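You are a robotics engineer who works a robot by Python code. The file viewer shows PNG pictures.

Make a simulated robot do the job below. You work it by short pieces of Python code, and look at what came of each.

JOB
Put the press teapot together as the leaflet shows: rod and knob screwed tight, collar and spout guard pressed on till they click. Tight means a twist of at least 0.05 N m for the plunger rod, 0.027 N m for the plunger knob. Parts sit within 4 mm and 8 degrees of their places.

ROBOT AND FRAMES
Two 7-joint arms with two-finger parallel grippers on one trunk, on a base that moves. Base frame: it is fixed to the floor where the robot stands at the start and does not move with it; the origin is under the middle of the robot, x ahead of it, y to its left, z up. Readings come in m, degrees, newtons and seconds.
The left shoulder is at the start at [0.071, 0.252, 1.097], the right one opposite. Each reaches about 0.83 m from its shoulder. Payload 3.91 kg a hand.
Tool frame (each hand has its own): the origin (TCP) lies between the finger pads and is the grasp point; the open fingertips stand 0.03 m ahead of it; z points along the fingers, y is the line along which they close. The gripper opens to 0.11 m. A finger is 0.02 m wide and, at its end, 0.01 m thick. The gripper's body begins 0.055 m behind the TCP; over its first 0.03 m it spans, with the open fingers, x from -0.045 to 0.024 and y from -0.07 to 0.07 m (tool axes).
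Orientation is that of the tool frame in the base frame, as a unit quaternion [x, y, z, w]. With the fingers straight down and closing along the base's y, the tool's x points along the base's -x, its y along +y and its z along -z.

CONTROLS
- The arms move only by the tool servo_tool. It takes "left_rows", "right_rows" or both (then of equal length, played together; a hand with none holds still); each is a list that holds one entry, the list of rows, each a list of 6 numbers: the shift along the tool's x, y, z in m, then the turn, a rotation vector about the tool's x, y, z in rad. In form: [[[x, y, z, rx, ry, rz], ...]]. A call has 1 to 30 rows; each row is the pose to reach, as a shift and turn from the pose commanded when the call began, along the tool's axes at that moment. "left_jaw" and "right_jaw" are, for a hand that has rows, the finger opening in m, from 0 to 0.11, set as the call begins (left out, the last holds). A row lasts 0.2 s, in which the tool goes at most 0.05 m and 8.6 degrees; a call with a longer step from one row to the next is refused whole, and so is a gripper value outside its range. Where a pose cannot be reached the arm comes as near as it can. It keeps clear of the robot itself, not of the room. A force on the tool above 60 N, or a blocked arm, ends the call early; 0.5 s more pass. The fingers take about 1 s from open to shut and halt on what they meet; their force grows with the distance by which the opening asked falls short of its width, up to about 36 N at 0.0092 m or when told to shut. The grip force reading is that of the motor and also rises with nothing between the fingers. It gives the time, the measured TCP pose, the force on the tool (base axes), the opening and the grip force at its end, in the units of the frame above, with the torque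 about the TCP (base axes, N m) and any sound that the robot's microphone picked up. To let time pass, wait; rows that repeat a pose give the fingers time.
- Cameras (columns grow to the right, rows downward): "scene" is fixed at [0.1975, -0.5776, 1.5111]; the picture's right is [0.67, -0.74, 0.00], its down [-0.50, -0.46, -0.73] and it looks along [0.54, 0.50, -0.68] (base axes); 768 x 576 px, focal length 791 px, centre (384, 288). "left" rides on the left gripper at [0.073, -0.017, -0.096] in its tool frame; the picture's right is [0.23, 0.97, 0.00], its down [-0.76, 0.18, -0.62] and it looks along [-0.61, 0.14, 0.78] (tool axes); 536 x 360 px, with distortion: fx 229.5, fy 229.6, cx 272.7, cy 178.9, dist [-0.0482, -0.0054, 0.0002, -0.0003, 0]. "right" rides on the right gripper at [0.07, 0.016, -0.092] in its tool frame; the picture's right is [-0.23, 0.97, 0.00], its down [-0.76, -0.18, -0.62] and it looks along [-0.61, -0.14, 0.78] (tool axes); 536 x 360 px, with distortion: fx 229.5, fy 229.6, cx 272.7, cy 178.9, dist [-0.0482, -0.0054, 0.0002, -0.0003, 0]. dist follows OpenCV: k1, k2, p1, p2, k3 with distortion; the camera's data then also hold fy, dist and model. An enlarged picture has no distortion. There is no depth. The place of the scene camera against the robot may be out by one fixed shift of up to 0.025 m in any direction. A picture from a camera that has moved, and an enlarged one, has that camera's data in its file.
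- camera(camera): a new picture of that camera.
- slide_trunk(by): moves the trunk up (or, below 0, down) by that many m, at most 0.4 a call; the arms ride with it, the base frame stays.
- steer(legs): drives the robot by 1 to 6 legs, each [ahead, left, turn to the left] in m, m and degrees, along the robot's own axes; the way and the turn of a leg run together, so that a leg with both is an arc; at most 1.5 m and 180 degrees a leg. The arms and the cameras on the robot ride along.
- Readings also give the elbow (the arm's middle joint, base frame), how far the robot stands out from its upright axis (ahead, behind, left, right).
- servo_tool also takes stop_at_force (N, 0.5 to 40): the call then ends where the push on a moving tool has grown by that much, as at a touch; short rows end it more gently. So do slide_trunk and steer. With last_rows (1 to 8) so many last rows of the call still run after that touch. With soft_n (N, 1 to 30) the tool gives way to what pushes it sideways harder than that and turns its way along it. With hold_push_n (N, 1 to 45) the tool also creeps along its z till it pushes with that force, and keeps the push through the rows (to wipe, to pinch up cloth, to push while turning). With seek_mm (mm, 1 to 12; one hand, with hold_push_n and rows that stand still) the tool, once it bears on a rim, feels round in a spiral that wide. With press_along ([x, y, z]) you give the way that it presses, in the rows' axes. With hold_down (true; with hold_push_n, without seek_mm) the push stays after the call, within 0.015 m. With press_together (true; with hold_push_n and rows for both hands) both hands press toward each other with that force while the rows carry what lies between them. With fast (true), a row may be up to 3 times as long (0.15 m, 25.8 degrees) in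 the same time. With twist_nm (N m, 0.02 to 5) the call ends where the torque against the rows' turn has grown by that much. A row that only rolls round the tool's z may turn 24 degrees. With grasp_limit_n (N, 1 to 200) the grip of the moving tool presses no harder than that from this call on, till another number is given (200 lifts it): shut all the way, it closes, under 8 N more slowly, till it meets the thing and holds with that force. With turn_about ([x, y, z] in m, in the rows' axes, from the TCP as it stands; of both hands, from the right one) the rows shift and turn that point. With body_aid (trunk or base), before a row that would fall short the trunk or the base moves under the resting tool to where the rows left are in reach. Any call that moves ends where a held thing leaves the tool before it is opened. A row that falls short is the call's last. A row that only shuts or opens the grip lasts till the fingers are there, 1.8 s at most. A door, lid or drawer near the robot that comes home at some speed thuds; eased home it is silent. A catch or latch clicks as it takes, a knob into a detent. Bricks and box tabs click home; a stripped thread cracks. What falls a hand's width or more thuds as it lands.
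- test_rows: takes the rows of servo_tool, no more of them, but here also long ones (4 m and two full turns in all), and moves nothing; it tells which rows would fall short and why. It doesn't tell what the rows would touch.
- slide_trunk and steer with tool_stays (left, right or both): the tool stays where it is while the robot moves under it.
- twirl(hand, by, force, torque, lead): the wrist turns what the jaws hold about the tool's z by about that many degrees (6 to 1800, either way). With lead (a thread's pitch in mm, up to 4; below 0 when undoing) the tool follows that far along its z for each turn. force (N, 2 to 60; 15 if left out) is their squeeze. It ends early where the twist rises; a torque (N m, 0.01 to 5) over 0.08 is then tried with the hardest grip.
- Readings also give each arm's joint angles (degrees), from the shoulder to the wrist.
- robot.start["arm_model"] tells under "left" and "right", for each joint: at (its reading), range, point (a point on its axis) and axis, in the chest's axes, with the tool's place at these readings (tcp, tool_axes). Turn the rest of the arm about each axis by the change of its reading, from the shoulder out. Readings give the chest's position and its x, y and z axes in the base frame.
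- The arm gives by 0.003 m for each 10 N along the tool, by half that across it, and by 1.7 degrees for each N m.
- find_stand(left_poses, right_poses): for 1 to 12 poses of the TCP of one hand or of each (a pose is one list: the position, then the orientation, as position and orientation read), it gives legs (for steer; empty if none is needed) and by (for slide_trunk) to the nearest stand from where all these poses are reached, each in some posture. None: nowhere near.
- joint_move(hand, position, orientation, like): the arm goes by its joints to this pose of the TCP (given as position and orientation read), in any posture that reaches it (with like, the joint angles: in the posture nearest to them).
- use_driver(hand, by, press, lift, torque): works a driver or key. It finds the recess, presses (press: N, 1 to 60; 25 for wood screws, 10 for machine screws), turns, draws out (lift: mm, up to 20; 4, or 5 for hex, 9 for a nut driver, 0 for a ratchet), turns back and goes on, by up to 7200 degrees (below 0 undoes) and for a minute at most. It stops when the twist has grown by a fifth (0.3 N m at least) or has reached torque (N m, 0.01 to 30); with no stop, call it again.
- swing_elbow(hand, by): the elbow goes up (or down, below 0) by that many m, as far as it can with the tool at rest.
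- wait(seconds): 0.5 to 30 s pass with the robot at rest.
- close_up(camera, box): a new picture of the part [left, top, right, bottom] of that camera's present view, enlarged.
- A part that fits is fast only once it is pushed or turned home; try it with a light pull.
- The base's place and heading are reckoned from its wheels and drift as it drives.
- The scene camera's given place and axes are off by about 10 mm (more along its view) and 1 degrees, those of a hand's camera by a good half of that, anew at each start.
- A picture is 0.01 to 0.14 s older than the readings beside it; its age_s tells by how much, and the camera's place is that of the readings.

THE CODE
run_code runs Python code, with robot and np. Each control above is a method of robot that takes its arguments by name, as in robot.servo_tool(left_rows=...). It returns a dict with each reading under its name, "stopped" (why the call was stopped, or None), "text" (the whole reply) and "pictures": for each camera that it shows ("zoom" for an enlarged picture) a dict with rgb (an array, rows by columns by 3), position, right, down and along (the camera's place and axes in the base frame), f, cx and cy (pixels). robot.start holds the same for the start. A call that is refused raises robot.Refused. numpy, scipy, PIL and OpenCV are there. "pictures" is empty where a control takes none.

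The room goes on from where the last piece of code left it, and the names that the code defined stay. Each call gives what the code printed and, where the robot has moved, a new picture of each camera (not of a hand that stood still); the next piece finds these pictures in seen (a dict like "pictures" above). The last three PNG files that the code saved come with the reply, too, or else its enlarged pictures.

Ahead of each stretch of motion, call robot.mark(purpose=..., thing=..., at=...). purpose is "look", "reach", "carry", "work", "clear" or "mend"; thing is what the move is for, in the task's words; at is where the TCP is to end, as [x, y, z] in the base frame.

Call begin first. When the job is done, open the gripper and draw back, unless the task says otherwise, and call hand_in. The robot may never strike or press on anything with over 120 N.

Request:
begin()

```text
The code runs in /workdir/runs/start0.
time: 0.0
left_position: [0.4293, 0.0523, 1.1724]
left_orientation: [0.0, 1.0, 0.001, 0.0]
left_force: [-0.2, 0.5, 0.2]
left_ft_torque: [-0.02, 0.04, -0.04]
left_gripper_width: 0.1097
left_gripper_force: 0.1
left_joint angles: [145.3, 18.4, -75.0, 92.1, 116.6, -110.4, 81.8]
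left_elbow: [0.3631, 0.3302, 1.2425]
right_position: [0.3508, -0.2521, 1.1856]
right_orientation: [0.0, 1.0, 0.0, -0.001]
right_force: [-0.4, -0.9, -0.1]
right_ft_torque: [-0.01, 0.01, -0.01]
right_gripper_width: 0.1101
right_gripper_force: 0.1
right_joint angles: [20.7, 135.7, 44.1, 115.1, -37.4, 91.7, -131.6]
right_elbow: [0.1324, -0.4681, 1.3408]
trunk travel left (down, up): [-0.361, 0.153]
robot x, y, heading: [-0.0008, 0.0007, 0.1]
stands out: [0.476, 0.303, 0.399, 0.549]
chest position: [0.0546, 0.0004, 1.1065]
chest axes: [[0.8662, 0.0, -0.4997], [0.0, 1.0, 0.0], [0.4997, 0.0, 0.8662]]
at 0 s; pictures: scene, right, left
```

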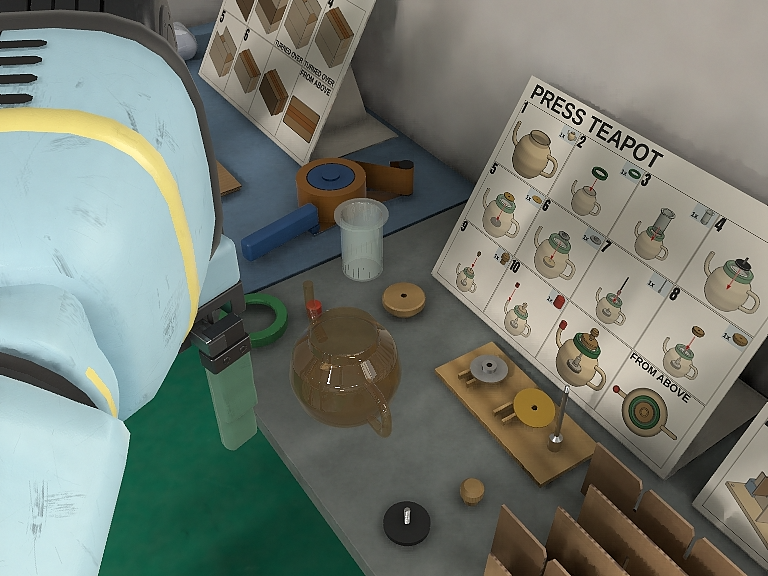

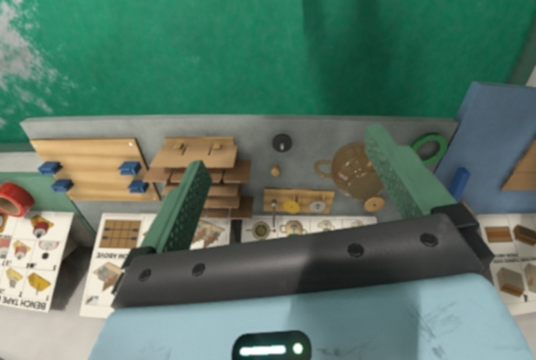

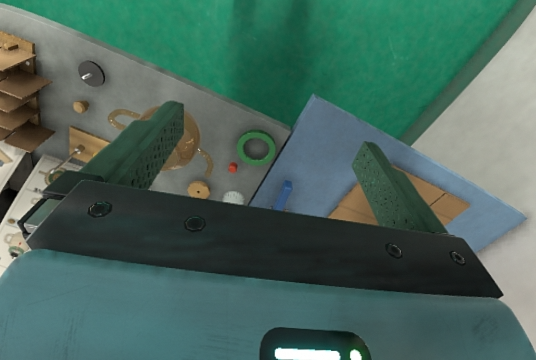

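```python
from PIL import Image
import cv2
def save(p,name): Image.fromarray(p['rgb']).save(name)
def cu(cam,box,name):
    r=robot.close_up(camera=cam,box=box)
    p=r['pictures']['zoom']; save(p,name); return p
z1=cu('scene',[440,90,620,225],'z1.png')
z2=cu('scene',[590,150,768,325],'z2.png')
z3=cu('scene',[430,190,610,350],'z3.png')
print({k:v for k,v in z1.items() if k!='rgb'}, z1['rgb'].shape)
print(robot.start.keys())
print(robot.start['arm_model'])
```

```text
{'position': array([ 0.1975, -0.5776,  1.5111]), 'right': array([ 0.6738, -0.739 ,  0.    ]), 'down': array([-0.5012, -0.457 , -0.7348]), 'along': array([ 0.543 ,  0.4951, -0.6783]), 'f': 3376.1, 'cx': -238.9, 'cy': 844.8, 'age_s': 0.118} (576, 768, 3)
dict_keys(['stopped', 'text', 'time', 'left_position', 'left_orientation', 'left_force', 'left_ft_torque', 'left_gripper_width', 'left_gripper_force', 'left_joint angles', 'left_elbow', 'right_position', 'right_orientation', 'right_force', 'right_ft_torque', 'right_gripper_width', 'right_gripper_force', 'right_joint angles', 'right_elbow', 'trunk travel left (down, up)', 'robot x, y, heading', 'stands out', 'chest position', 'chest axes', 'pictures', 'arm_model'])
{'left': {'at': [145.34, 18.44, -75.05, 92.08, 116.58, -110.43, 81.76], 'range': [[-66.0, 170.0], [-23.0, 147.0], [-147.0, 147.0], [2.0, 144.0], [-164.0, 164.0], [-115.0, 115.0], [-172.0, 172.0]], 'point': [[0.02, 0.182, 0.0], [0.02, 0.252, 0.0], [0.0739, 0.2836, 0.0779], [0.1984, 0.3298, 0.2716], [0.2089, 0.2471, 0.3318], [0.1968, 0.0533, 0.409], [0.2242, 0.0533, 0.3613]], 'axis': [[0.0, -1.0, 0.0], [-0.8225, 0.0, 0.5688], [-0.5396, -0.3163, -0.7803], [0.8411, -0.2447, -0.4824], [0.0579, 0.9274, -0.3695], [-0.8573, -0.1435, -0.4944], [-0.4996, 0.0, 0.8662]], 'slides': [False, False, False, False, False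, False, False], 'tcp': [0.2917, 0.0533, 0.2444], 'tool_axes': [[-0.8662, -0.0001, -0.4996], [-0.0001, 1.0, -0.0001], [0.4996, 0.0, -0.8662]]}, 'right': {'at': [20.7, 135.69, 44.07, 115.11, -37.43, 91.68, -131.63], 'range': [[-66.0, 170.0], [-23.0, 147.0], [-147.0, 147.0], [2.0, 144.0], [-164.0, 164.0], [-115.0, 115.0], [-172.0, 172.0]], 'point': [[0.02, -0.182, 0.0], [0.02, -0.252, 0.0], [-0.0053, -0.3217, 0.0668], [-0.0492, -0.4695, 0.244], [0.0054, -0.4087, 0.3064], [0.1225, -0.2527, 0.381], [0.15, -0.2526, 0.3334]], 'axis': [[0.0, -1.0, 0.0], [-0.9354, 0.0, -0.3535], [-0.253, -0.6985, 0.6694], [-0.828, 0.5142, 0.2236], [0.5604, 0.7471, 0.3574], [-0.6474, 0.6643, -0.3735], [0.4998, 0.0001, -0.8661]], 'slides': [False, False, False, False, False, False, False], 'tcp': [0.2174, -0.2526, 0.2165], 'tool_axes': [[-0.8661, 0.0, -0.4998], [0.0, 1.0, 0.0001], [0.4998, 0.0001, -0.8661]]}}
at 0 s; pictures: z1.png, z2.png, z3.png
```

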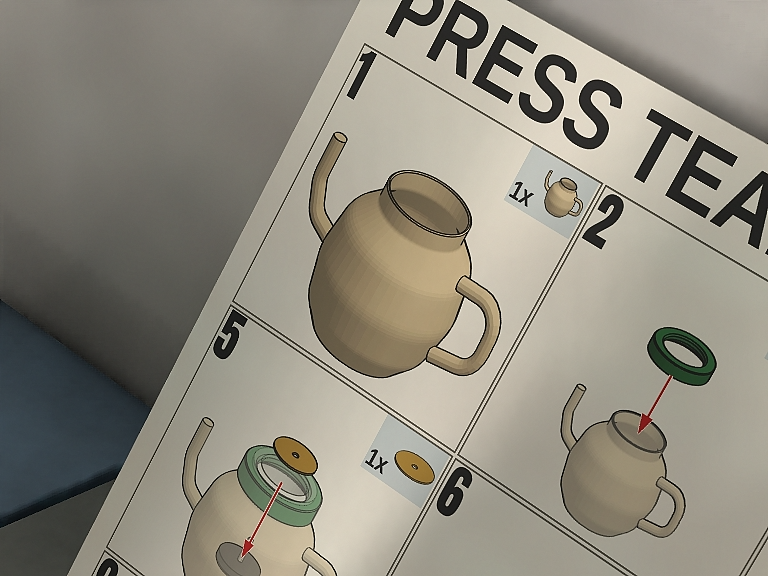

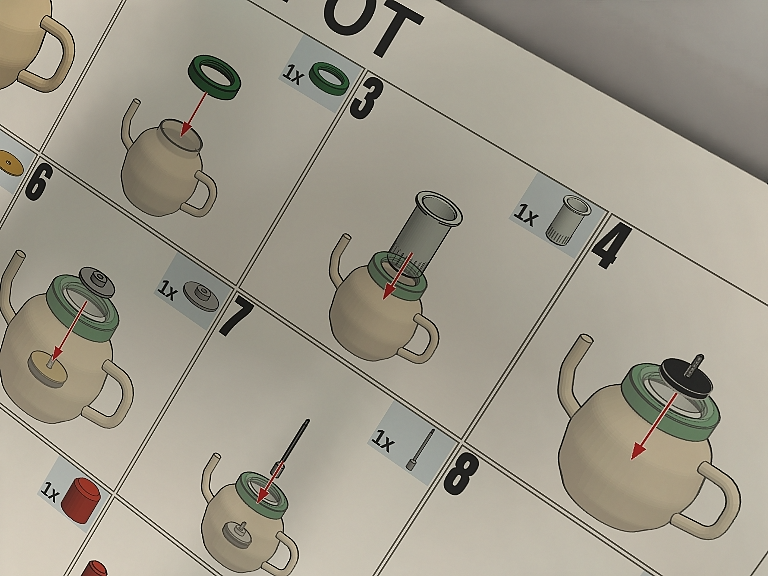

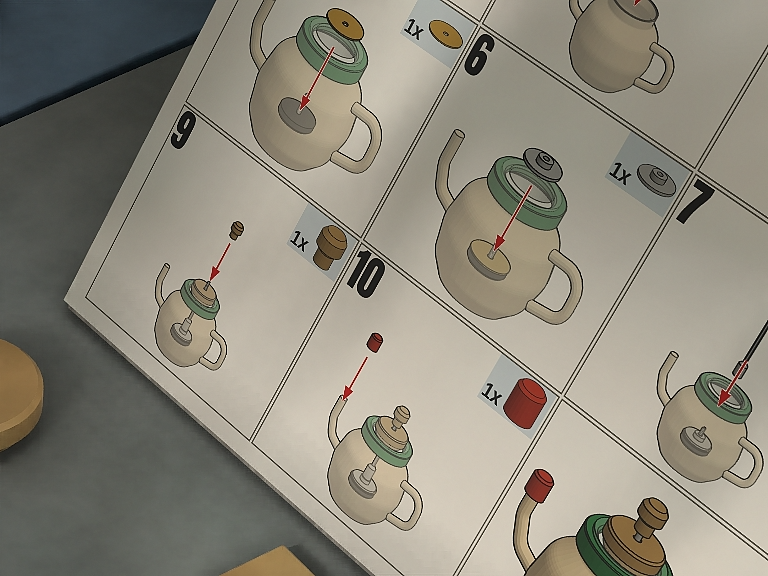

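```python
z1=cu('scene',[630,280,768,390],'z1.png')
z2=cu('scene',[540,310,690,450],'z2.png')
z3=cu('scene',[430,330,610,490],'z3.png')
```

```text
at 0 s; pictures: z1.png, z2.png, z3.png
```

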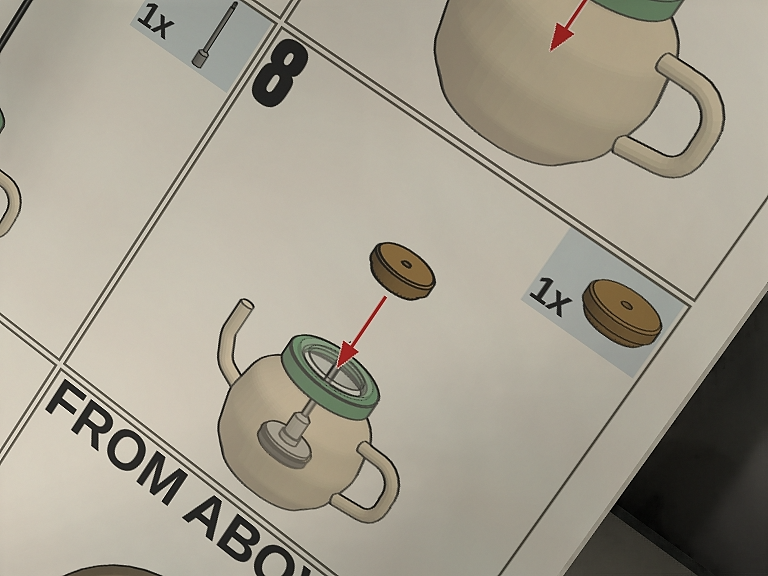

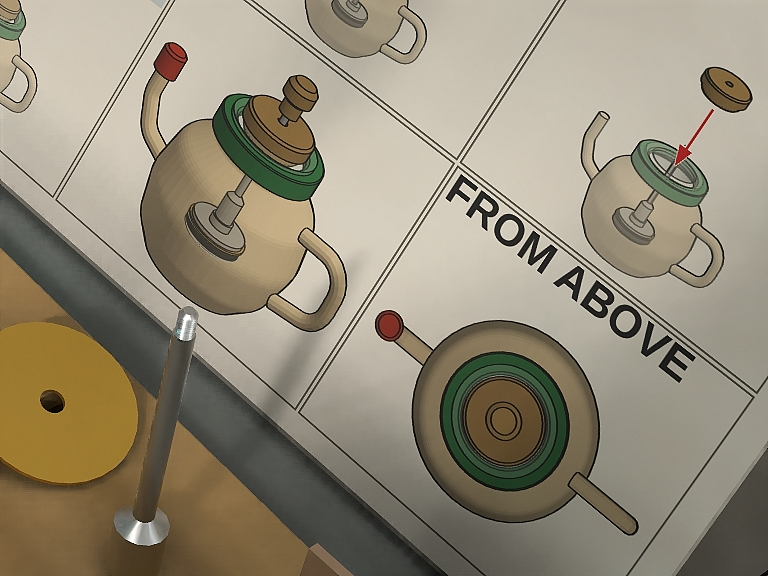

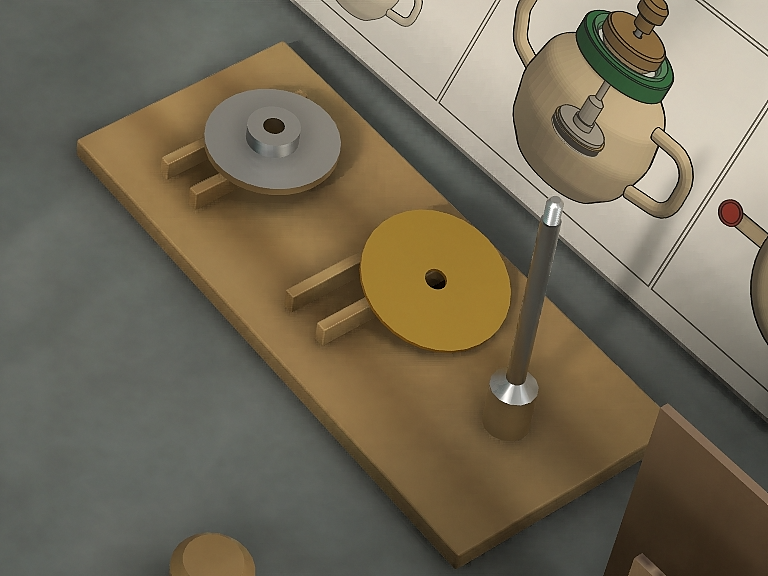

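```python
z1=cu('scene',[235,260,435,445],'z1.png')
z2=cu('scene',[310,190,450,330],'z2.png')
z3=cu('scene',[370,460,500,560],'z3.png')
```

```text
at 0 s; pictures: z1.png, z2.png, z3.png
```

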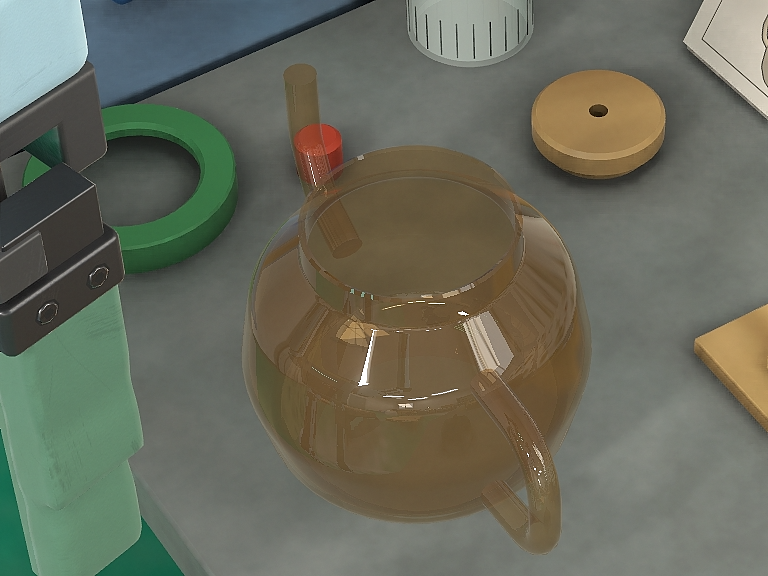

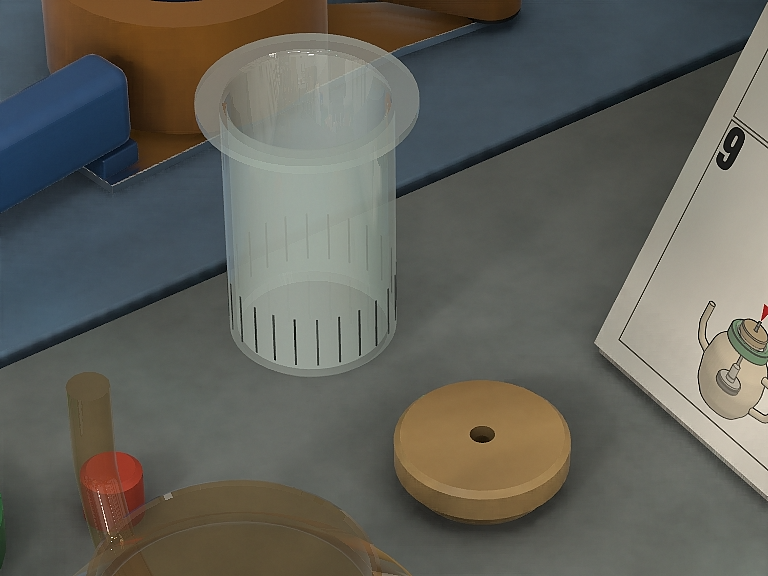

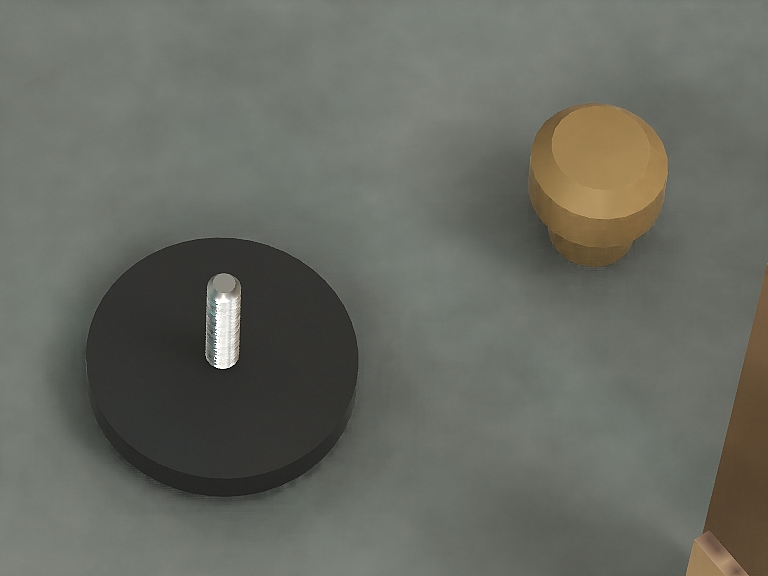

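```python
import pickle
S0=robot.start
for c in ['scene','left','right']:
    print(c,{k:v for k,v in S0['pictures'][c].items() if k!='rgb'})
R0a=cu('right',[245,125,365,215],'z1.png')
R0b=cu('right',[340,120,470,220],'z2.png')
L0a=cu('left',[160,115,290,210],'z3.png')
for p in (R0a,R0b,L0a): print({k:v for k,v in p.items() if k!='rgb'},p['rgb'].shape)
```

```text
scene {'position': array([ 0.1975, -0.5776,  1.5111]), 'right': array([ 0.6738, -0.739 ,  0.    ]), 'down': array([-0.5012, -0.457 , -0.7348]), 'along': array([ 0.543 ,  0.4951, -0.6783]), 'f': 791.3, 'cx': 384.0, 'cy': 288.0, 'age_s': 0.118}
left {'position': array([0.3552, 0.0367, 1.2689]), 'right': array([-0.2278,  0.9737, -0.    ]), 'down': array([0.7621, 0.1783, 0.6224]), 'along': array([ 0.606 ,  0.1417, -0.7827]), 'f': 229.5, 'cx': 272.7, 'cy': 178.9, 'fy': 229.6, 'dist': array([-0.0482, -0.0054,  0.0002, -0.0003,  0.    ]), 'model': 'radial', 'age_s': 0.034}
right {'position': array([ 0.2812, -0.2369,  1.2771]), 'right': array([ 2.266e-01,  9.739e-01, -4.000e-04]), 'down': array([ 0.7613, -0.1769,  0.6238]), 'along': array([ 0.6075, -0.1417, -0.7816]), 'f': 229.5, 'cx': 272.7, 'cy': 178.9, 'fy': 229.6, 'dist': array([-0.0482, -0.0054,  0.0002, -0.0003,  0.    ]), 'model': 'radial', 'age_s': 0.043}
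{'position': array([ 0.2812, -0.2369,  1.2771]), 'right': array([ 2.266e-01,  9.739e-01, -4.000e-04]), 'down': array([ 0.7613, -0.1769,  0.6238]), 'along': array([ 0.6075, -0.1417, -0.7816]), 'f': 902.3, 'cx': 139.0, 'cy': 214.1, 'age_s': 0.043} (357, 536, 3)
{'position': array([ 0.2812, -0.2369,  1.2771]), 'right': array([ 2.266e-01,  9.739e-01, -4.000e-04]), 'down': array([ 0.7613, -0.1769,  0.6238]), 'along': array([ 0.6075, -0.1417, -0.7816]), 'f': 781.7, 'cx': -200.1, 'cy': 210.6, 'age_s': 0.043} (357, 536, 3)
{'position': array([0.3552, 0.0367, 1.2689]), 'right': array([-0.2278,  0.9737, -0.    ]), 'down': array([0.7621, 0.1783, 0.6224]), 'along': array([ 0.606 ,  0.1417, -0.7827]), 'f': 849.9, 'cx': 447.8, 'cy': 240.6, 'age_s': 0.034} (357, 536, 3)
at 0 s; pictures: z1.png, z2.png, z3.png
```

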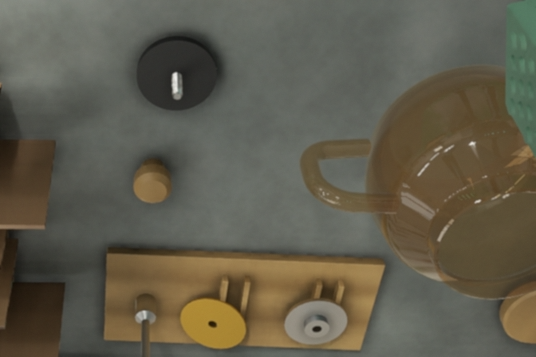

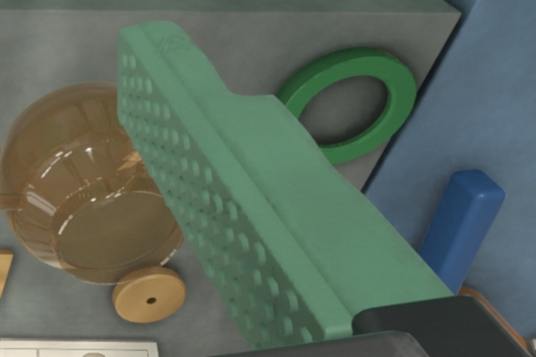

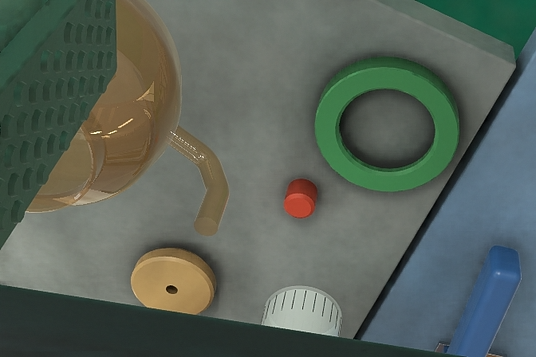

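```python
L0b=cu('left',[55,52,145,122],'z1.png')
L0c=cu('left',[40,115,130,185],'z2.png')
R0c=cu('right',[255,175,345,235],'z3.png')
for p in (L0b,L0c,R0c): print({k:v for k,v in p.items() if k in('f','cx','cy')},p['rgb'].shape)
```

```text
{'f': 1027.7, 'cx': 1088.5, 'cy': 617.2} (357, 536, 3)
{'f': 1090.5, 'cx': 1208.1, 'cy': 326.4} (357, 536, 3)
{'f': 1356.8, 'cx': 104.5, 'cy': 23.2} (357, 536, 3)
at 0 s; pictures: z1.png, z2.png, z3.png
```

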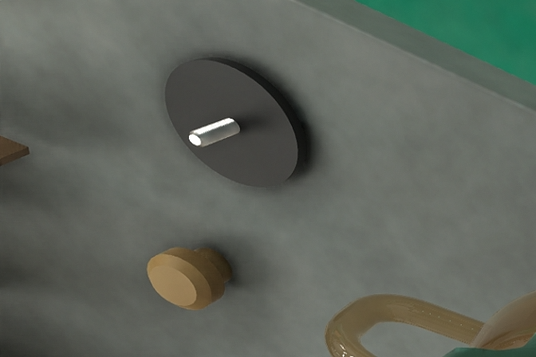

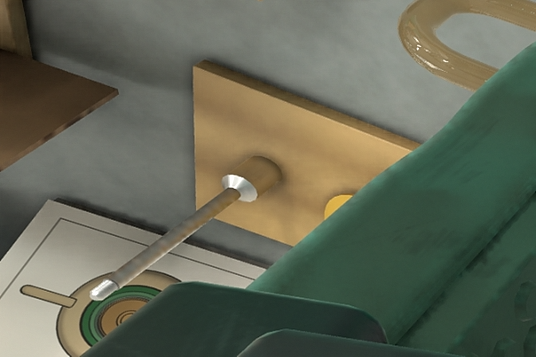

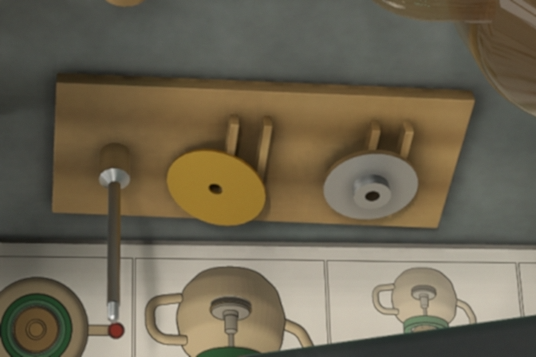

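```python
from scipy.spatial.transform import Rotation as Rot
from scipy.optimize import least_squares
np.set_printoptions(precision=4,suppress=True,linewidth=160)
def ray(p,u,v):
    if 'dist' in p:
        K=np.array([[p['f'],0,p['cx']],[0,p['fy'],p['cy']],[0,0,1]])
        x,y=cv2.undistortPoints(np.array([[[u,v]]],float),K,np.array(p['dist']))[0,0]
    else: x=(u-p['cx'])/p['f']; y=(v-p['cy'])/p['f']
    d=p['along']+x*p['right']+y*p['down']
    return np.array(p['position']),d/np.linalg.norm(d)
def proj(p,X):
    X=np.atleast_2d(X)-p['position']
    x=X@p['right']/(X@p['along']); y=X@p['down']/(X@p['along'])
    if 'dist' in p:
        k1,k2,p1,p2,k3=p['dist']; r2=x*x+y*y; s=1+k1*r2+k2*r2*r2
        x,y=x*s+2*p1*x*y+p2*(r2+2*x*x), y*s+p1*(r2+2*y*y)+2*p2*x*y
        return np.c_[p['cx']+p['f']*x,p['cy']+p['fy']*y]
    return np.c_[p['cx']+p['f']*x,p['cy']+p['f']*y]
def tri(obs):
    A=np.zeros((3,3));b=np.zeros(3);rs=[]
    for p,u,v in obs:
        o,d=ray(p,u,v);M=np.eye(3)-np.outer(d,d);A+=M;b+=M@o;rs.append((o,M))
    X=np.linalg.solve(A,b)
    return X,[round(float(np.linalg.norm(M@(X-o)))*1000,1) for o,M in rs]
def onz(p,u,v,z):
    o,d=ray(p,u,v); return o+d*(z-o[2])/d[2]
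Sa=cu('scene',[430,330,610,490],'/tmp/a.png')
Sb=cu('scene',[235,260,435,445],'/tmp/a.png')
Sc=cu('scene',[310,190,450,330],'/tmp/a.png')
Sd=cu('scene',[370,460,500,560],'/tmp/a.png')
pts={
'studtip':[(Sd,224,283),(L0b,194.5,139.5),(R0a,177,96)],
'knobtop':[(Sd,601,146),(L0b,173,285),(R0a,151,188)],
'rodtip':[(Sa,554,201),(L0c,95,294),(R0c,113,318)],
'boardc1':[(Sa,457,556),(L0c,193,66),(R0c,56,82)],
'boardc2':[(Sa,77,141),(R0c,474,99)],
'boardc3':[(Sa,283,41),(R0c,437,227)],
'lidhole':[(Sc,482,434),(L0a,171.5,290),(R0b,151.5,300.5)],
'guardtop':[(Sc,112,470),(L0a,299.5,204.5)],
'spouttip':[(Sc,88,387),(L0a,206,225)],
'yel':[(Sa,435.5,279),(R0c,215,188.5)],
'grey':[(Sa,273.5,126),(R0c,372,195.5)],
}
for k,o in pts.items():
    print(k,*tri(o), tri(o[1:]) if len(o)>2 else '')
```

```text
studtip [ 0.546  -0.2919  0.8124] [16.0, 5.7, 18.2] (array([ 0.535 , -0.2746,  0.848 ]), [3.0, 3.0])
knobtop [ 0.6151 -0.3223  0.8077] [15.7, 6.6, 16.4] (array([ 0.6004, -0.3039,  0.8418]), [0.9, 0.9])
rodtip [ 0.7246 -0.3509  0.897 ] [17.2, 7.8, 15.2] (array([ 0.7061, -0.3324,  0.9234]), [0.7, 0.7])
boardc1 [ 0.6763 -0.3685  0.7907] [17.2, 7.3, 17.1] (array([ 0.6575, -0.3465,  0.8273]), [0.6, 0.6])
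boardc2 [ 0.7453 -0.1682  0.7666] [17.7, 17.7] 
boardc3 [ 0.8289 -0.1942  0.7711] [17.7, 17.7] 
lidhole [ 0.7999 -0.0654  0.7988] [22.7, 8.2, 16.0] (array([ 0.787 , -0.0614,  0.8253]), [0.9, 0.9])
guardtop [0.7144 0.0143 0.775 ] [12.2, 12.2] 
spouttip [ 0.6674 -0.0322  0.8725] [12.1, 12.1] 
yel [ 0.7715 -0.3014  0.7748] [16.1, 16.1] 
grey [ 0.7809 -0.225   0.787 ] [17.1, 17.1]
at 0 s; pictures: a.png
```

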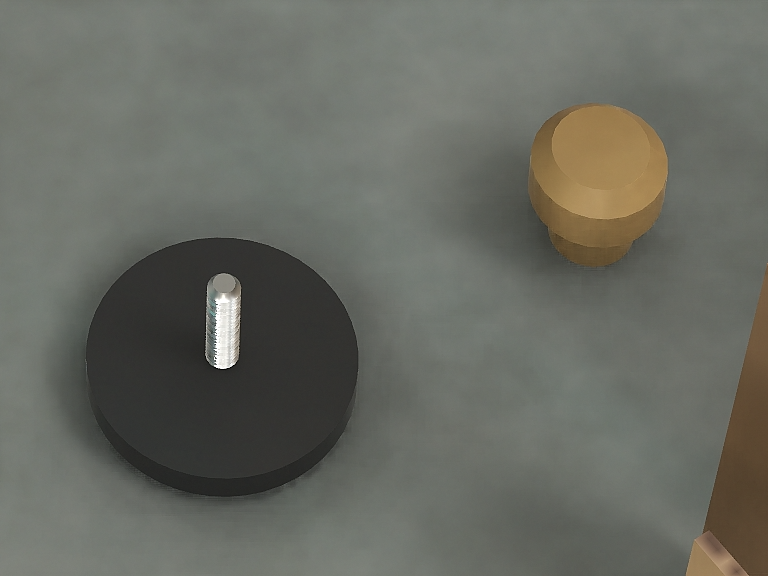

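```python
import os
os.makedirs('/tmp/pics',exist_ok=True)
def cu(cam,box,name=None):
    r=robot.close_up(camera=cam,box=[int(round(b)) for b in box])
    p=r['pictures']['zoom']; p['cam']=cam
    if name: save(p,name)
    return p
for p in (Sa,Sb,Sc,Sd): p['cam']='scene'
for p in (L0a,L0b,L0c): p['cam']='left'
for p in (R0a,R0b,R0c): p['cam']='right'
CAL={c:np.zeros(6) for c in ('scene','left','right')}
def corr(p,cal=None):
    c=(cal or CAL)[p['cam']]
    M=np.c_[p['right'],p['down'],p['along']]
    U,_,Vt=np.linalg.svd(M);M=U@Vt
    M2=M@Rot.from_rotvec(c[3:]).as_matrix()
    q=dict(p);q['position']=p['position']+M@c[:3];q['right'],q['down'],q['along']=M2.T
    return q
# finger pictures
Lf1=cu('left',[130,90,220,150],'z1.png')
Lf2=cu('left',[330,130,420,190],'z2.png')
Sf=cu('scene',[160,320,330,460],'z3.png')
Rf1=cu('right',[150,150,240,210]); Rf2=cu('right',[340,115,430,175])
```

```text
at 0 s; pictures: z1.png, z2.png, z3.png
```

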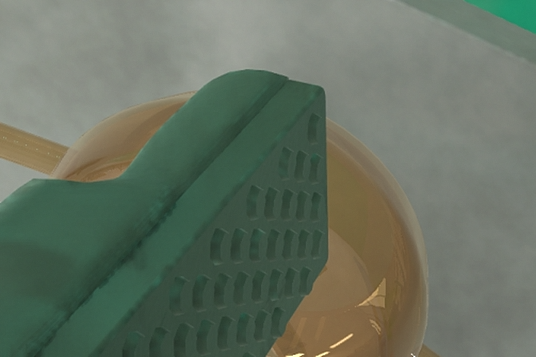

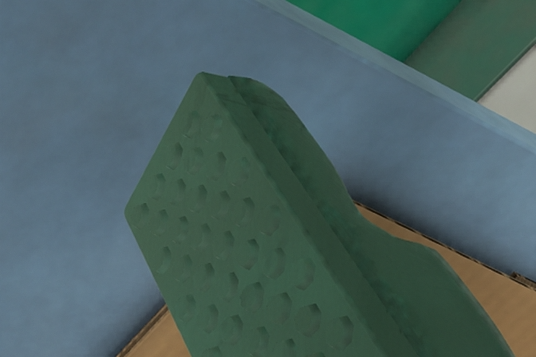

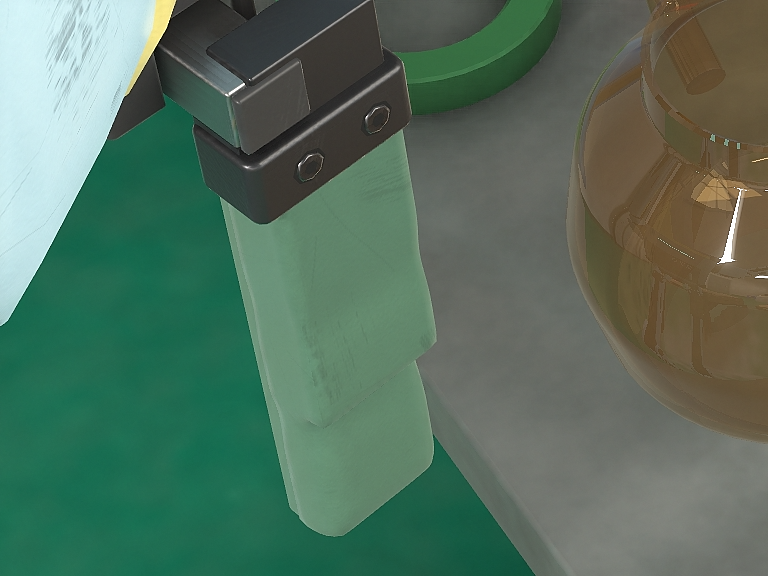

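```python
save(Rf1,'z1.png');save(Rf2,'z2.png')
def TR(r,h): return np.array(r[h+'_position']),Rot.from_quat(r[h+'_orientation'])
for h,ps in (('left',(Lf1,Lf2)),('right',(Rf1,Rf2))):
    P,R=TR(S0,h)
    for p,s in zip(ps,(-1,1)):
        print(h,s,proj(p,P+R.apply([[0.01,s*0.055,0.03],[-0.01,s*0.055,0.03]])).ravel())
P,R=TR(S0,'right')
print(proj(Sf,P+R.apply([[0.01,-0.055,0.03],[0.01,-0.065,0.03],[-0.01,-0.065,0.03]])))
```

```text
left -1 [314.574  156.9372 317.1849 325.5972]
left 1 [152.7324 136.7565  78.7325 273.6726]
right -1 [206.5353   0.8826 287.4762 147.2631]
right 1 [158.8405 -12.0275 153.695  165.7572]
[[212.639  341.3289]
 [258.1389 379.7762]
 [370.327  296.7138]]
at 0 s; pictures: z1.png, z2.png
```

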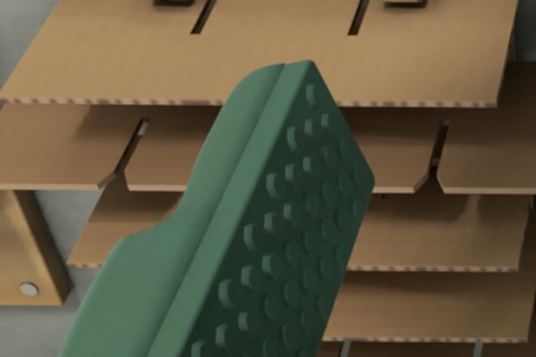

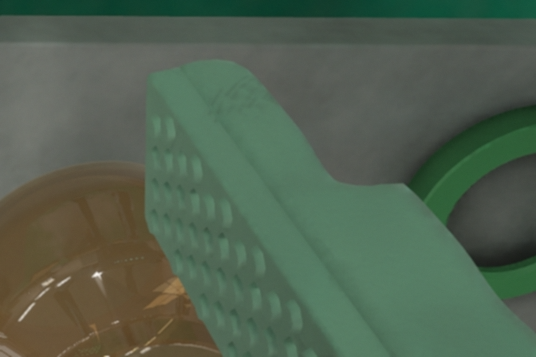

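```python
def toolpt(r,h,x):
    P,R=TR(r,h);return P+R.apply(x)
FING=[('left',Lf1,1,-1,324,87),('left',Lf1,-1,-1,328,262),('left',Lf2,1,1,200,72),('left',Lf2,-1,1,124,212),
('right',Rf1,1,-1,312,60),('right',Rf1,-1,-1,375,184),('right',Rf2,1,1,148,75),('right',Rf2,-1,1,145,222)]
pts['rodcone']=[(Sa,513.5,387.5),(L0c,239.5,188),(R0c,114.5,179)]
pts['disctop']=[(Sd,222.5,357),(L0b,231,123)]
names=list(pts)
def ba_res(x):
    cal={'scene':x[0:6],'left':x[6:12],'right':x[12:18]}
    fx,fy,fz=x[18:21]
    X=dict(zip(names,x[21:].reshape(-1,3)))
    r=[]
    r+=list(x[0:3]/0.018)+list(x[3:6]/0.0175)
    for k in (6,12): r+=list(x[k:k+3]/0.006)+list(x[k+3:k+6]/0.01)
    r+=[(fx-0.01)/0.001,(fy-0.055)/0.0007,(fz-0.03)/0.001]
    for n in names:
        for p,u,v in pts[n]:
            r+=list((proj(corr(p,cal),X[n])[0]-[u,v])/p['f']/0.001)
    for h,p,sx,sy,u,v in FING:
        r+=list((proj(corr(p,cal),toolpt(S0,h,[sx*fx,sy*fy,fz]))[0]-[u,v])/4)
    for xx,u,v in (([0.01,-0.055,0.03],292,512),([0.01,-0.064,0.03],335,543),([-0.01,-0.064,0.03],437,465)):
        r+=list((proj(corr(Sf,cal),toolpt(S0,'right',xx))[0]-[u,v])/10)
    r+=list((X['rodtip']-X['rodcone'])[:2]/0.0005)+list((X['studtip']-X['disctop'])[:2]/0.0005)
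    r+=[(X['boardc1']-X['boardc2'])[2]/0.0005,(X['boardc1']-X['boardc3'])[2]/0.0005]
    return np.array(r)
x0=np.r_[np.zeros(18),0.01,0.055,0.03,np.concatenate([tri(pts[n])[0] for n in names])]
s=least_squares(ba_res,x0,x_scale=0.01)
x=s.x;print(s.cost,len(s.fun)-len(x))
CAL={'scene':x[0:6],'left':x[6:12],'right':x[12:18]}
sd=np.sqrt(np.diag(np.linalg.inv(s.jac.T@s.jac)))
print(CAL,x[18:21]);print(sd[:21])
for i,n in enumerate(names): print(n,x[21+3*i:24+3*i],sd[21+3*i:24+3*i])
```

```text
15.90159038415814 53
{'scene': array([-0.0099, -0.0133, -0.0065,  0.0217,  0.0022,  0.012 ]), 'left': array([-0.0025,  0.007 ,  0.0062,  0.0067, -0.006 ,  0.0103]), 'right': array([-0.0042, -0.0055, -0.0154, -0.0064, -0.0087,  0.0011])} [0.0096 0.0547 0.03  ]
[0.0031 0.0034 0.0052 0.0058 0.0063 0.0044 0.0008 0.001  0.0017 0.0054 0.0049 0.0026 0.001  0.0011 0.0019 0.0054 0.0054 0.0028 0.0002 0.0006 0.001 ]
studtip [ 0.5392 -0.2833  0.8353] [0.0027 0.0022 0.0045]
knobtop [ 0.607  -0.314   0.8298] [0.0033 0.0026 0.005 ]
rodtip [ 0.7165 -0.3443  0.9142] [0.0042 0.003  0.0047]
boardc1 [ 0.6665 -0.3599  0.8131] [0.0041 0.0033 0.0058]
boardc2 [ 0.7211 -0.172   0.8131] [0.0048 0.0025 0.0059]
boardc3 [ 0.8056 -0.1961  0.8131] [0.0057 0.0028 0.0059]
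lidhole [ 0.787  -0.0654  0.8261] [0.0059 0.002  0.0064]
guardtop [0.6971 0.013  0.8238] [0.0051 0.0018 0.0065]
spouttip [ 0.6551 -0.0289  0.9116] [0.0038 0.0014 0.0046]
yel [ 0.7435 -0.2997  0.822 ] [0.0052 0.003  0.0062]
grey [ 0.7563 -0.2262  0.8306] [0.0055 0.0026 0.0063]
rodcone [ 0.7166 -0.3442  0.8311] [0.0043 0.0031 0.0057]
disctop [ 0.5388 -0.2835  0.8125] [0.0027 0.0023 0.0048]
at 0 s; pictures: none, as the robot has not moved
```

```python
Se=cu('scene',[455,345,583,441],'z1.png')
Sg=cu('scene',[282,272,410,368],'z2.png')
Sh=cu('scene',[300,192,428,288],'z3.png')
```

```text
at 0 s; pictures: z1.png, z2.png, z3.png
```

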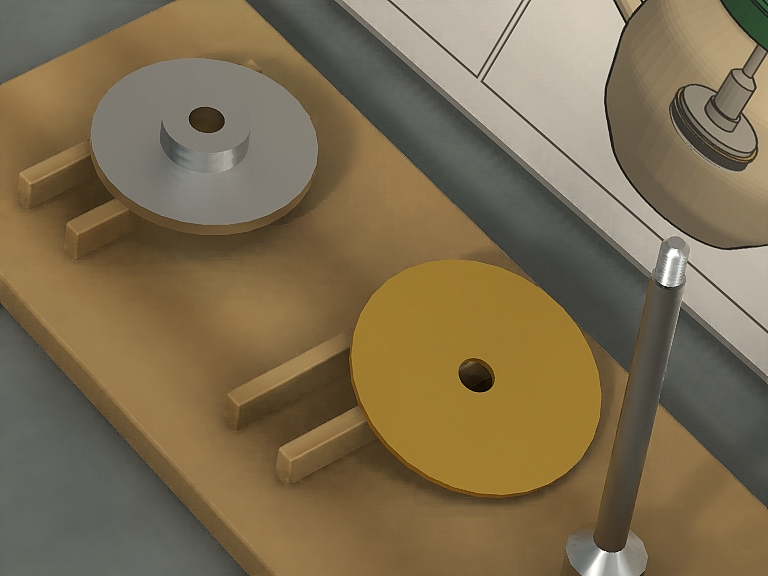

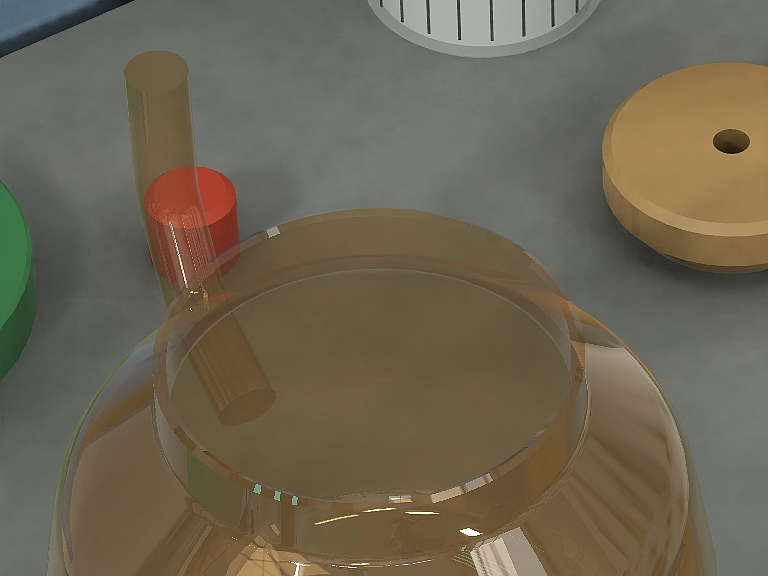

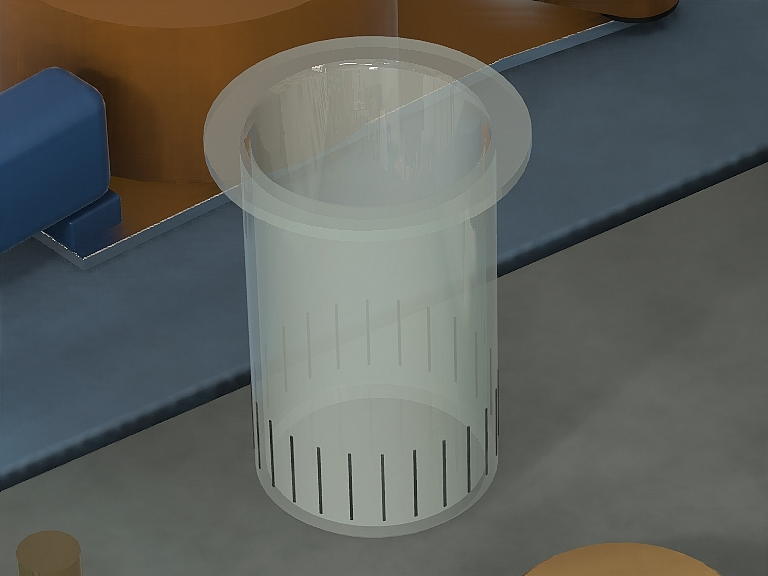

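```python
def rays(p,uv):
    uv=np.array(uv,float).reshape(-1,2)
    if 'dist' in p:
        K=np.array([[p['f'],0,p['cx']],[0,p['fy'],p['cy']],[0,0,1]])
        xy=cv2.undistortPoints(uv[:,None,:],K,np.array(p['dist']))[:,0]
    else: xy=(uv-[p['cx'],p['cy']])/p['f']
    d=p['along']+xy[:,:1]*p['right']+xy[:,1:]*p['down']
    return p['position'],d/np.linalg.norm(d,axis=1)[:,None]
def circ_res(q,uv,C,r,n=np.array([0,0,1.])):
    o,d=rays(q,uv); t=((C-o)@n)/(d@n); X=o+d*t[:,None]
    v=X-C; L=np.linalg.norm(v,axis=1); u=v/L[:,None]
    Y=C+r*u; tang=np.cross(n,u)
    m=np.cross(Y-o,tang); m/=np.linalg.norm(m,axis=1)[:,None]
    return np.sum(m*d,axis=1)   # angular residual
def fitc(obs,z=None,xy=None,r=None,tilt=False,z0=0.85,raw=False):
    qs=[(p if raw else corr(p),np.array(uv,float).reshape(-1,2)) for p,uv in obs]
    zz=z if z is not None else z0
    X=np.array([onz(qs[0][0],u,v,zz) for u,v in qs[0][1]])
    A=np.c_[2*X[:,:2],np.ones(len(X))]
    if xy is not None: c=np.array(xy[:2])
    else: c=np.linalg.lstsq(A,(X[:,:2]**2).sum(1),rcond=None)[0][:2]
    x0=np.r_[c,zz,np.linalg.norm(X[:,:2]-c,axis=1).mean() if r is None else r,0,0]
    free=np.array([xy is None]*2+[z is None,r is None,tilt,tilt])
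    def f(y):
        x=x0.copy();x[free]=y;n=np.r_[x[4:],1];n/=np.linalg.norm(n)
        return np.concatenate([circ_res(q,uv,x[:3],x[3],n)*q['f'] for q,uv in qs])
    s=least_squares(f,x0[free],x_scale=0.01,loss='soft_l1');x=x0.copy();x[free]=s.x
    return x if tilt else x[:4],round(float(np.sqrt(np.mean(s.fun**2))),2)
ZT=0.805
b,e=fitc([(Sh,[(254,466),(280,512),(330,533),(378,537),(430,529),(475,505),(498,463)])],z=ZT);print('basket bottom',b,e)
print('flange top',fitc([(Sh,[(204,135),(250,68),(366,36),(470,57),(532,132),(480,202),(370,229),(270,211)])],xy=b,z0=0.9))
print('flange bot',fitc([(Sh,[(370,241),(270,222),(480,212),(207,163),(528,163)])],xy=b,z0=0.9))
print('inner',fitc([(Sh,[(250,135),(366,61),(485,132),(370,205),(290,187),(450,184)])],xy=b,z0=0.9))
print('disc',fitc([(Sd,[(87,357),(222,237),(358,357),(222,478),(126,272),(318,443)])],z=0.8125))
print('disc bot',fitc([(Sd,[(222,496),(130,462),(320,458)])],xy=[0.5388,-0.2835],z0=0.8))
print('grey',fitc([(Se,[(91,135),(200,58),(318,147),(210,225),(125,196),(285,86)])],z=0.8246,tilt=True))
print('yel',fitc([(Se,[(351,357),(457,259),(601,393),(498,495),(400,457),(560,302),(382,286),(575,463)])],z=0.822,tilt=True))
print('yel hole',fitc([(Se,[(458.5,373),(474,358),(495,378),(479,393)])],z=0.822))
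print('grey hub',fitc([(Se,[(161,118),(205,87),(251,121),(207,152)])],z=0.8306))
print('grey hole',fitc([(Se,[(189,119),(206,107),(224.5,120),(207,133)])],z=0.8306))
print('lid',fitc([(Sc,[(399,433),(480,380),(565,436),(484,490)])],z=0.8261))
print('lid o',fitc([(Sc,[(394,440),(571,442),(484,499),(420,481)])],xy=[0.787,-0.0654]))
print('lid b',fitc([(Sc,[(484,520),(420,502),(545,503)])],xy=[0.787,-0.0654]))
print('lid hole',fitc([(Sg,[(713,141),(731,129),(750,142),(732,154)])],z=0.8261))
print('pot rim',fitc([(Sg,[(153,365),(265,231),(375,208),(500,236),(585,350),(492,482),(400,504),(255,492)])],z=0.92))
print('collar out',fitc([(Sb,[(150,104),(236,170),(200,226),(130,251)]),(L0a,[(315,125),(388,64),(460,130),(390,191)])]))
print('collar in',fitc([(Sb,[(150,122),(206,170),(180,214),(130,229)]),(L0a,[(336,128),(387,88),(437,130),(388,171)])]))
print('guard',fitc([(Sg,[(145,201),(237,197),(191,228)])],z=0.822))
print('spout',fitc([(Sg,[(124,74),(156,50),(188,70),(157,93)])],z=0.9116,tilt=True))
print('knob',fitc([(Sd,[(530,160),(598,103),(668,163),(600,219)])],xy=[0.607,-0.314]))
print('knob b',fitc([(Sd,[(529,190),(665,195),(598,247)])],xy=[0.607,-0.314]))
print('knob n',fitc([(Sd,[(549,235),(634,238),(592,267)])],xy=[0.607,-0.314]))
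d=np.linalg.norm(corr(Sd)['position']-[0.539,-0.283,0.82]);print('stud dia',34/Sd['f']*d*0.95)
d=(np.array([0.7165,-0.344,0.87])-corr(Se)['position'])@Se['along'];print('rod dia',33/Se['f']*d,82/Se['f']*d*1.03)
```

```text
basket bottom [0.8094 0.0306 0.805  0.0289] 0.78
flange top (array([0.8094, 0.0306, 0.9001, 0.0362]), 1.9)
flange bot (array([0.8094, 0.0306, 0.8969, 0.0362]), 2.14)
inner (array([0.8094, 0.0306, 0.8998, 0.0266]), 2.31)
disc (array([ 0.5391, -0.2831,  0.8125,  0.024 ]), 0.46)
disc bot (array([ 0.5388, -0.2835,  0.8058,  0.0232]), 0.77)
grey (array([ 0.7564, -0.2263,  0.8246,  0.0225, -0.0187,  0.0154]), 0.28)
yel (array([ 0.7435, -0.2999,  0.822 ,  0.0244, -0.1211, -0.2874]), 0.3)
yel hole (array([ 0.7431, -0.3002,  0.822 ,  0.0036]), 2.15)
grey hub (array([ 0.7563, -0.2262,  0.8306,  0.0089]), 0.19)
grey hole (array([ 0.7562, -0.2265,  0.8306,  0.0035]), 0.01)
lid (array([ 0.7865, -0.0657,  0.8261,  0.0265]), 0.32)
lid o (array([ 0.787 , -0.0654,  0.8237,  0.0284]), 0.13)
lid b (array([ 0.787 , -0.0654,  0.8146,  0.0286]), 0.2)
lid hole (array([ 0.7864, -0.0659,  0.8261,  0.0041]), 0.07)
pot rim (array([ 0.6196, -0.1217,  0.92  ,  0.0391]), 1.8)
collar out (array([0.6327, 0.059 , 0.8197, 0.0442]), 0.61)
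collar in (array([0.6335, 0.0584, 0.8186, 0.0307]), 2.28)
guard (array([0.6982, 0.014 , 0.822 , 0.0101]), 0.0)
spout (array([ 0.6548, -0.0289,  0.9116,  0.0063, -0.017 , -0.0166]), 0.0)
knob (array([ 0.607 , -0.314 ,  0.8513,  0.02  ]), 39.74)
knob b (array([ 0.607 , -0.314 ,  0.8185,  0.0123]), 0.04)
knob n (array([ 0.607 , -0.314 ,  0.8053,  0.0078]), 0.58)
stud dia 0.005917881179792837
rod dia 0.005830307086080453 0.014922052620919852
at 0 s; pictures: none, as the robot has not moved
```

```python
def down(yaw=0):  # fingers down, turned about base z
    return Rot.from_euler('z',yaw,degrees=True)*Rot.from_quat([0,1,0,0])
def pose(p,R): return [float(v) for v in list(p)+list(R.as_quat())]
LP=[pose(p,down(y)) for p,y in (((0.633,0.059,0.837),-30),((0.62,-0.12,0.95),-30),((0.809,0.031,0.92),-30),((0.809,0.031,1.0),-30),((0.62,-0.12,1.08),-30),((0.787,-0.065,0.84),-30),((0.697,0.013,0.84),-30))]
RP=[pose(p,down(y)) for p,y in (((0.743,-0.30,0.84),0),((0.756,-0.226,0.85),0),((0.7165,-0.344,0.92),0),((0.539,-0.283,0.85),0),((0.62,-0.12,1.08),0),((0.607,-0.314,0.84),0))]
print(robot.find_stand(left_poses=LP,right_poses=RP)['text'])
sc=dict(S0['pictures']['scene'],cam='scene');q=corr(sc)
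for n,uv in dict(edge1=(258,403),edge2=(378,574),leafL=(432,274),leafR=(668,478),blue=(470,203)).items(): print(n,onz(q,*uv,ZT))
rp=corr(dict(S0['pictures']['right'],cam='right'))
for uv in ((25,120),(457,121),(236,139),(250,165),(252,200)): print(onz(rp,*uv,ZT))
print(tri([(q,597,442),(corr(R0a),65,284)]),tri([(q,591,485),(corr(R0a),18,240)]),tri([(q,502,504),(corr(R0a),55,141)]),tri([(q,558,508),(corr(R0a),46,228)]))
```

```text
legs: [[0.225, 0.0, 0.0], [0.0, 0.0, -15.0]]
by: -0.1
edge1 [ 0.5466 -0.0451  0.805 ]
edge2 [ 0.48   -0.2966  0.805 ]
leafL [ 0.8645 -0.0509  0.805 ]
leafR [ 0.7696 -0.456   0.805 ]
blue [1.0363 0.0127 0.805 ]
[ 0.3304 -0.8699  0.805 ]
[0.5738 0.1219 0.805 ]
[ 0.5059 -0.3877  0.805 ]
[ 0.586  -0.3775  0.805 ]
[ 0.7071 -0.4085  0.805 ]
(array([ 0.7023, -0.3907,  0.8371]), [26.7, 26.7]) (array([ 0.6558, -0.4115,  0.8341]), [24.9, 24.9]) (array([ 0.572 , -0.3599,  0.8487]), [22.8, 22.8]) (array([ 0.6423, -0.3932,  0.8168]), [8.2, 8.2])
at 0 s; pictures: scene
```

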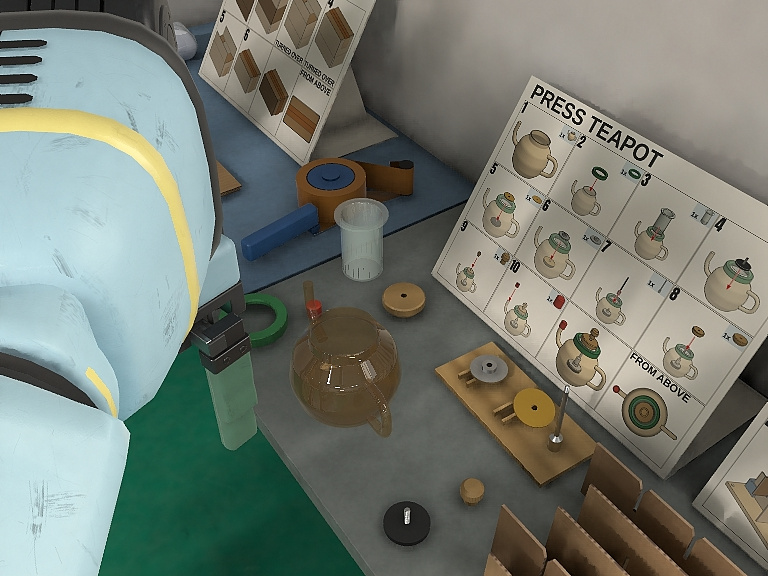

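```python
Sk=cu('scene',[470,400,710,576],'z1.png')
Rk=cu('right',[190,130,310,225],'z2.png')
Lk=cu('left',[0,30,130,180],'z3.png')
# keep full enlargements of every part from the undisturbed scene
def around(p,X,half):
    u,v=proj(p,X)[0]; H,W=p['rgb'].shape[:2]; hw=half; hh=half*H/W
    u=min(max(u,hw),W-hw); v=min(max(v,hh),H-hh)
    return [u-hw,v-hh,u+hw,v+hh]
OBJ=dict(collar=[0.633,0.059,0.82],pot=[0.62,-0.122,0.92],potb=[0.62,-0.122,0.84],basket=[0.809,0.031,0.86],lid=[0.787,-0.065,0.82],guard=[0.697,0.013,0.82],yel=[0.7435,-0.3,0.822],grey=[0.756,-0.226,0.825],rod=[0.7165,-0.344,0.86],disc=[0.539,-0.283,0.815],knob=[0.607,-0.314,0.82])
SZ={k:cu('scene',around(corr(sc),v,64)) for k,v in OBJ.items()}
```

```text
at 0 s; pictures: z1.png, z2.png, z3.png
```

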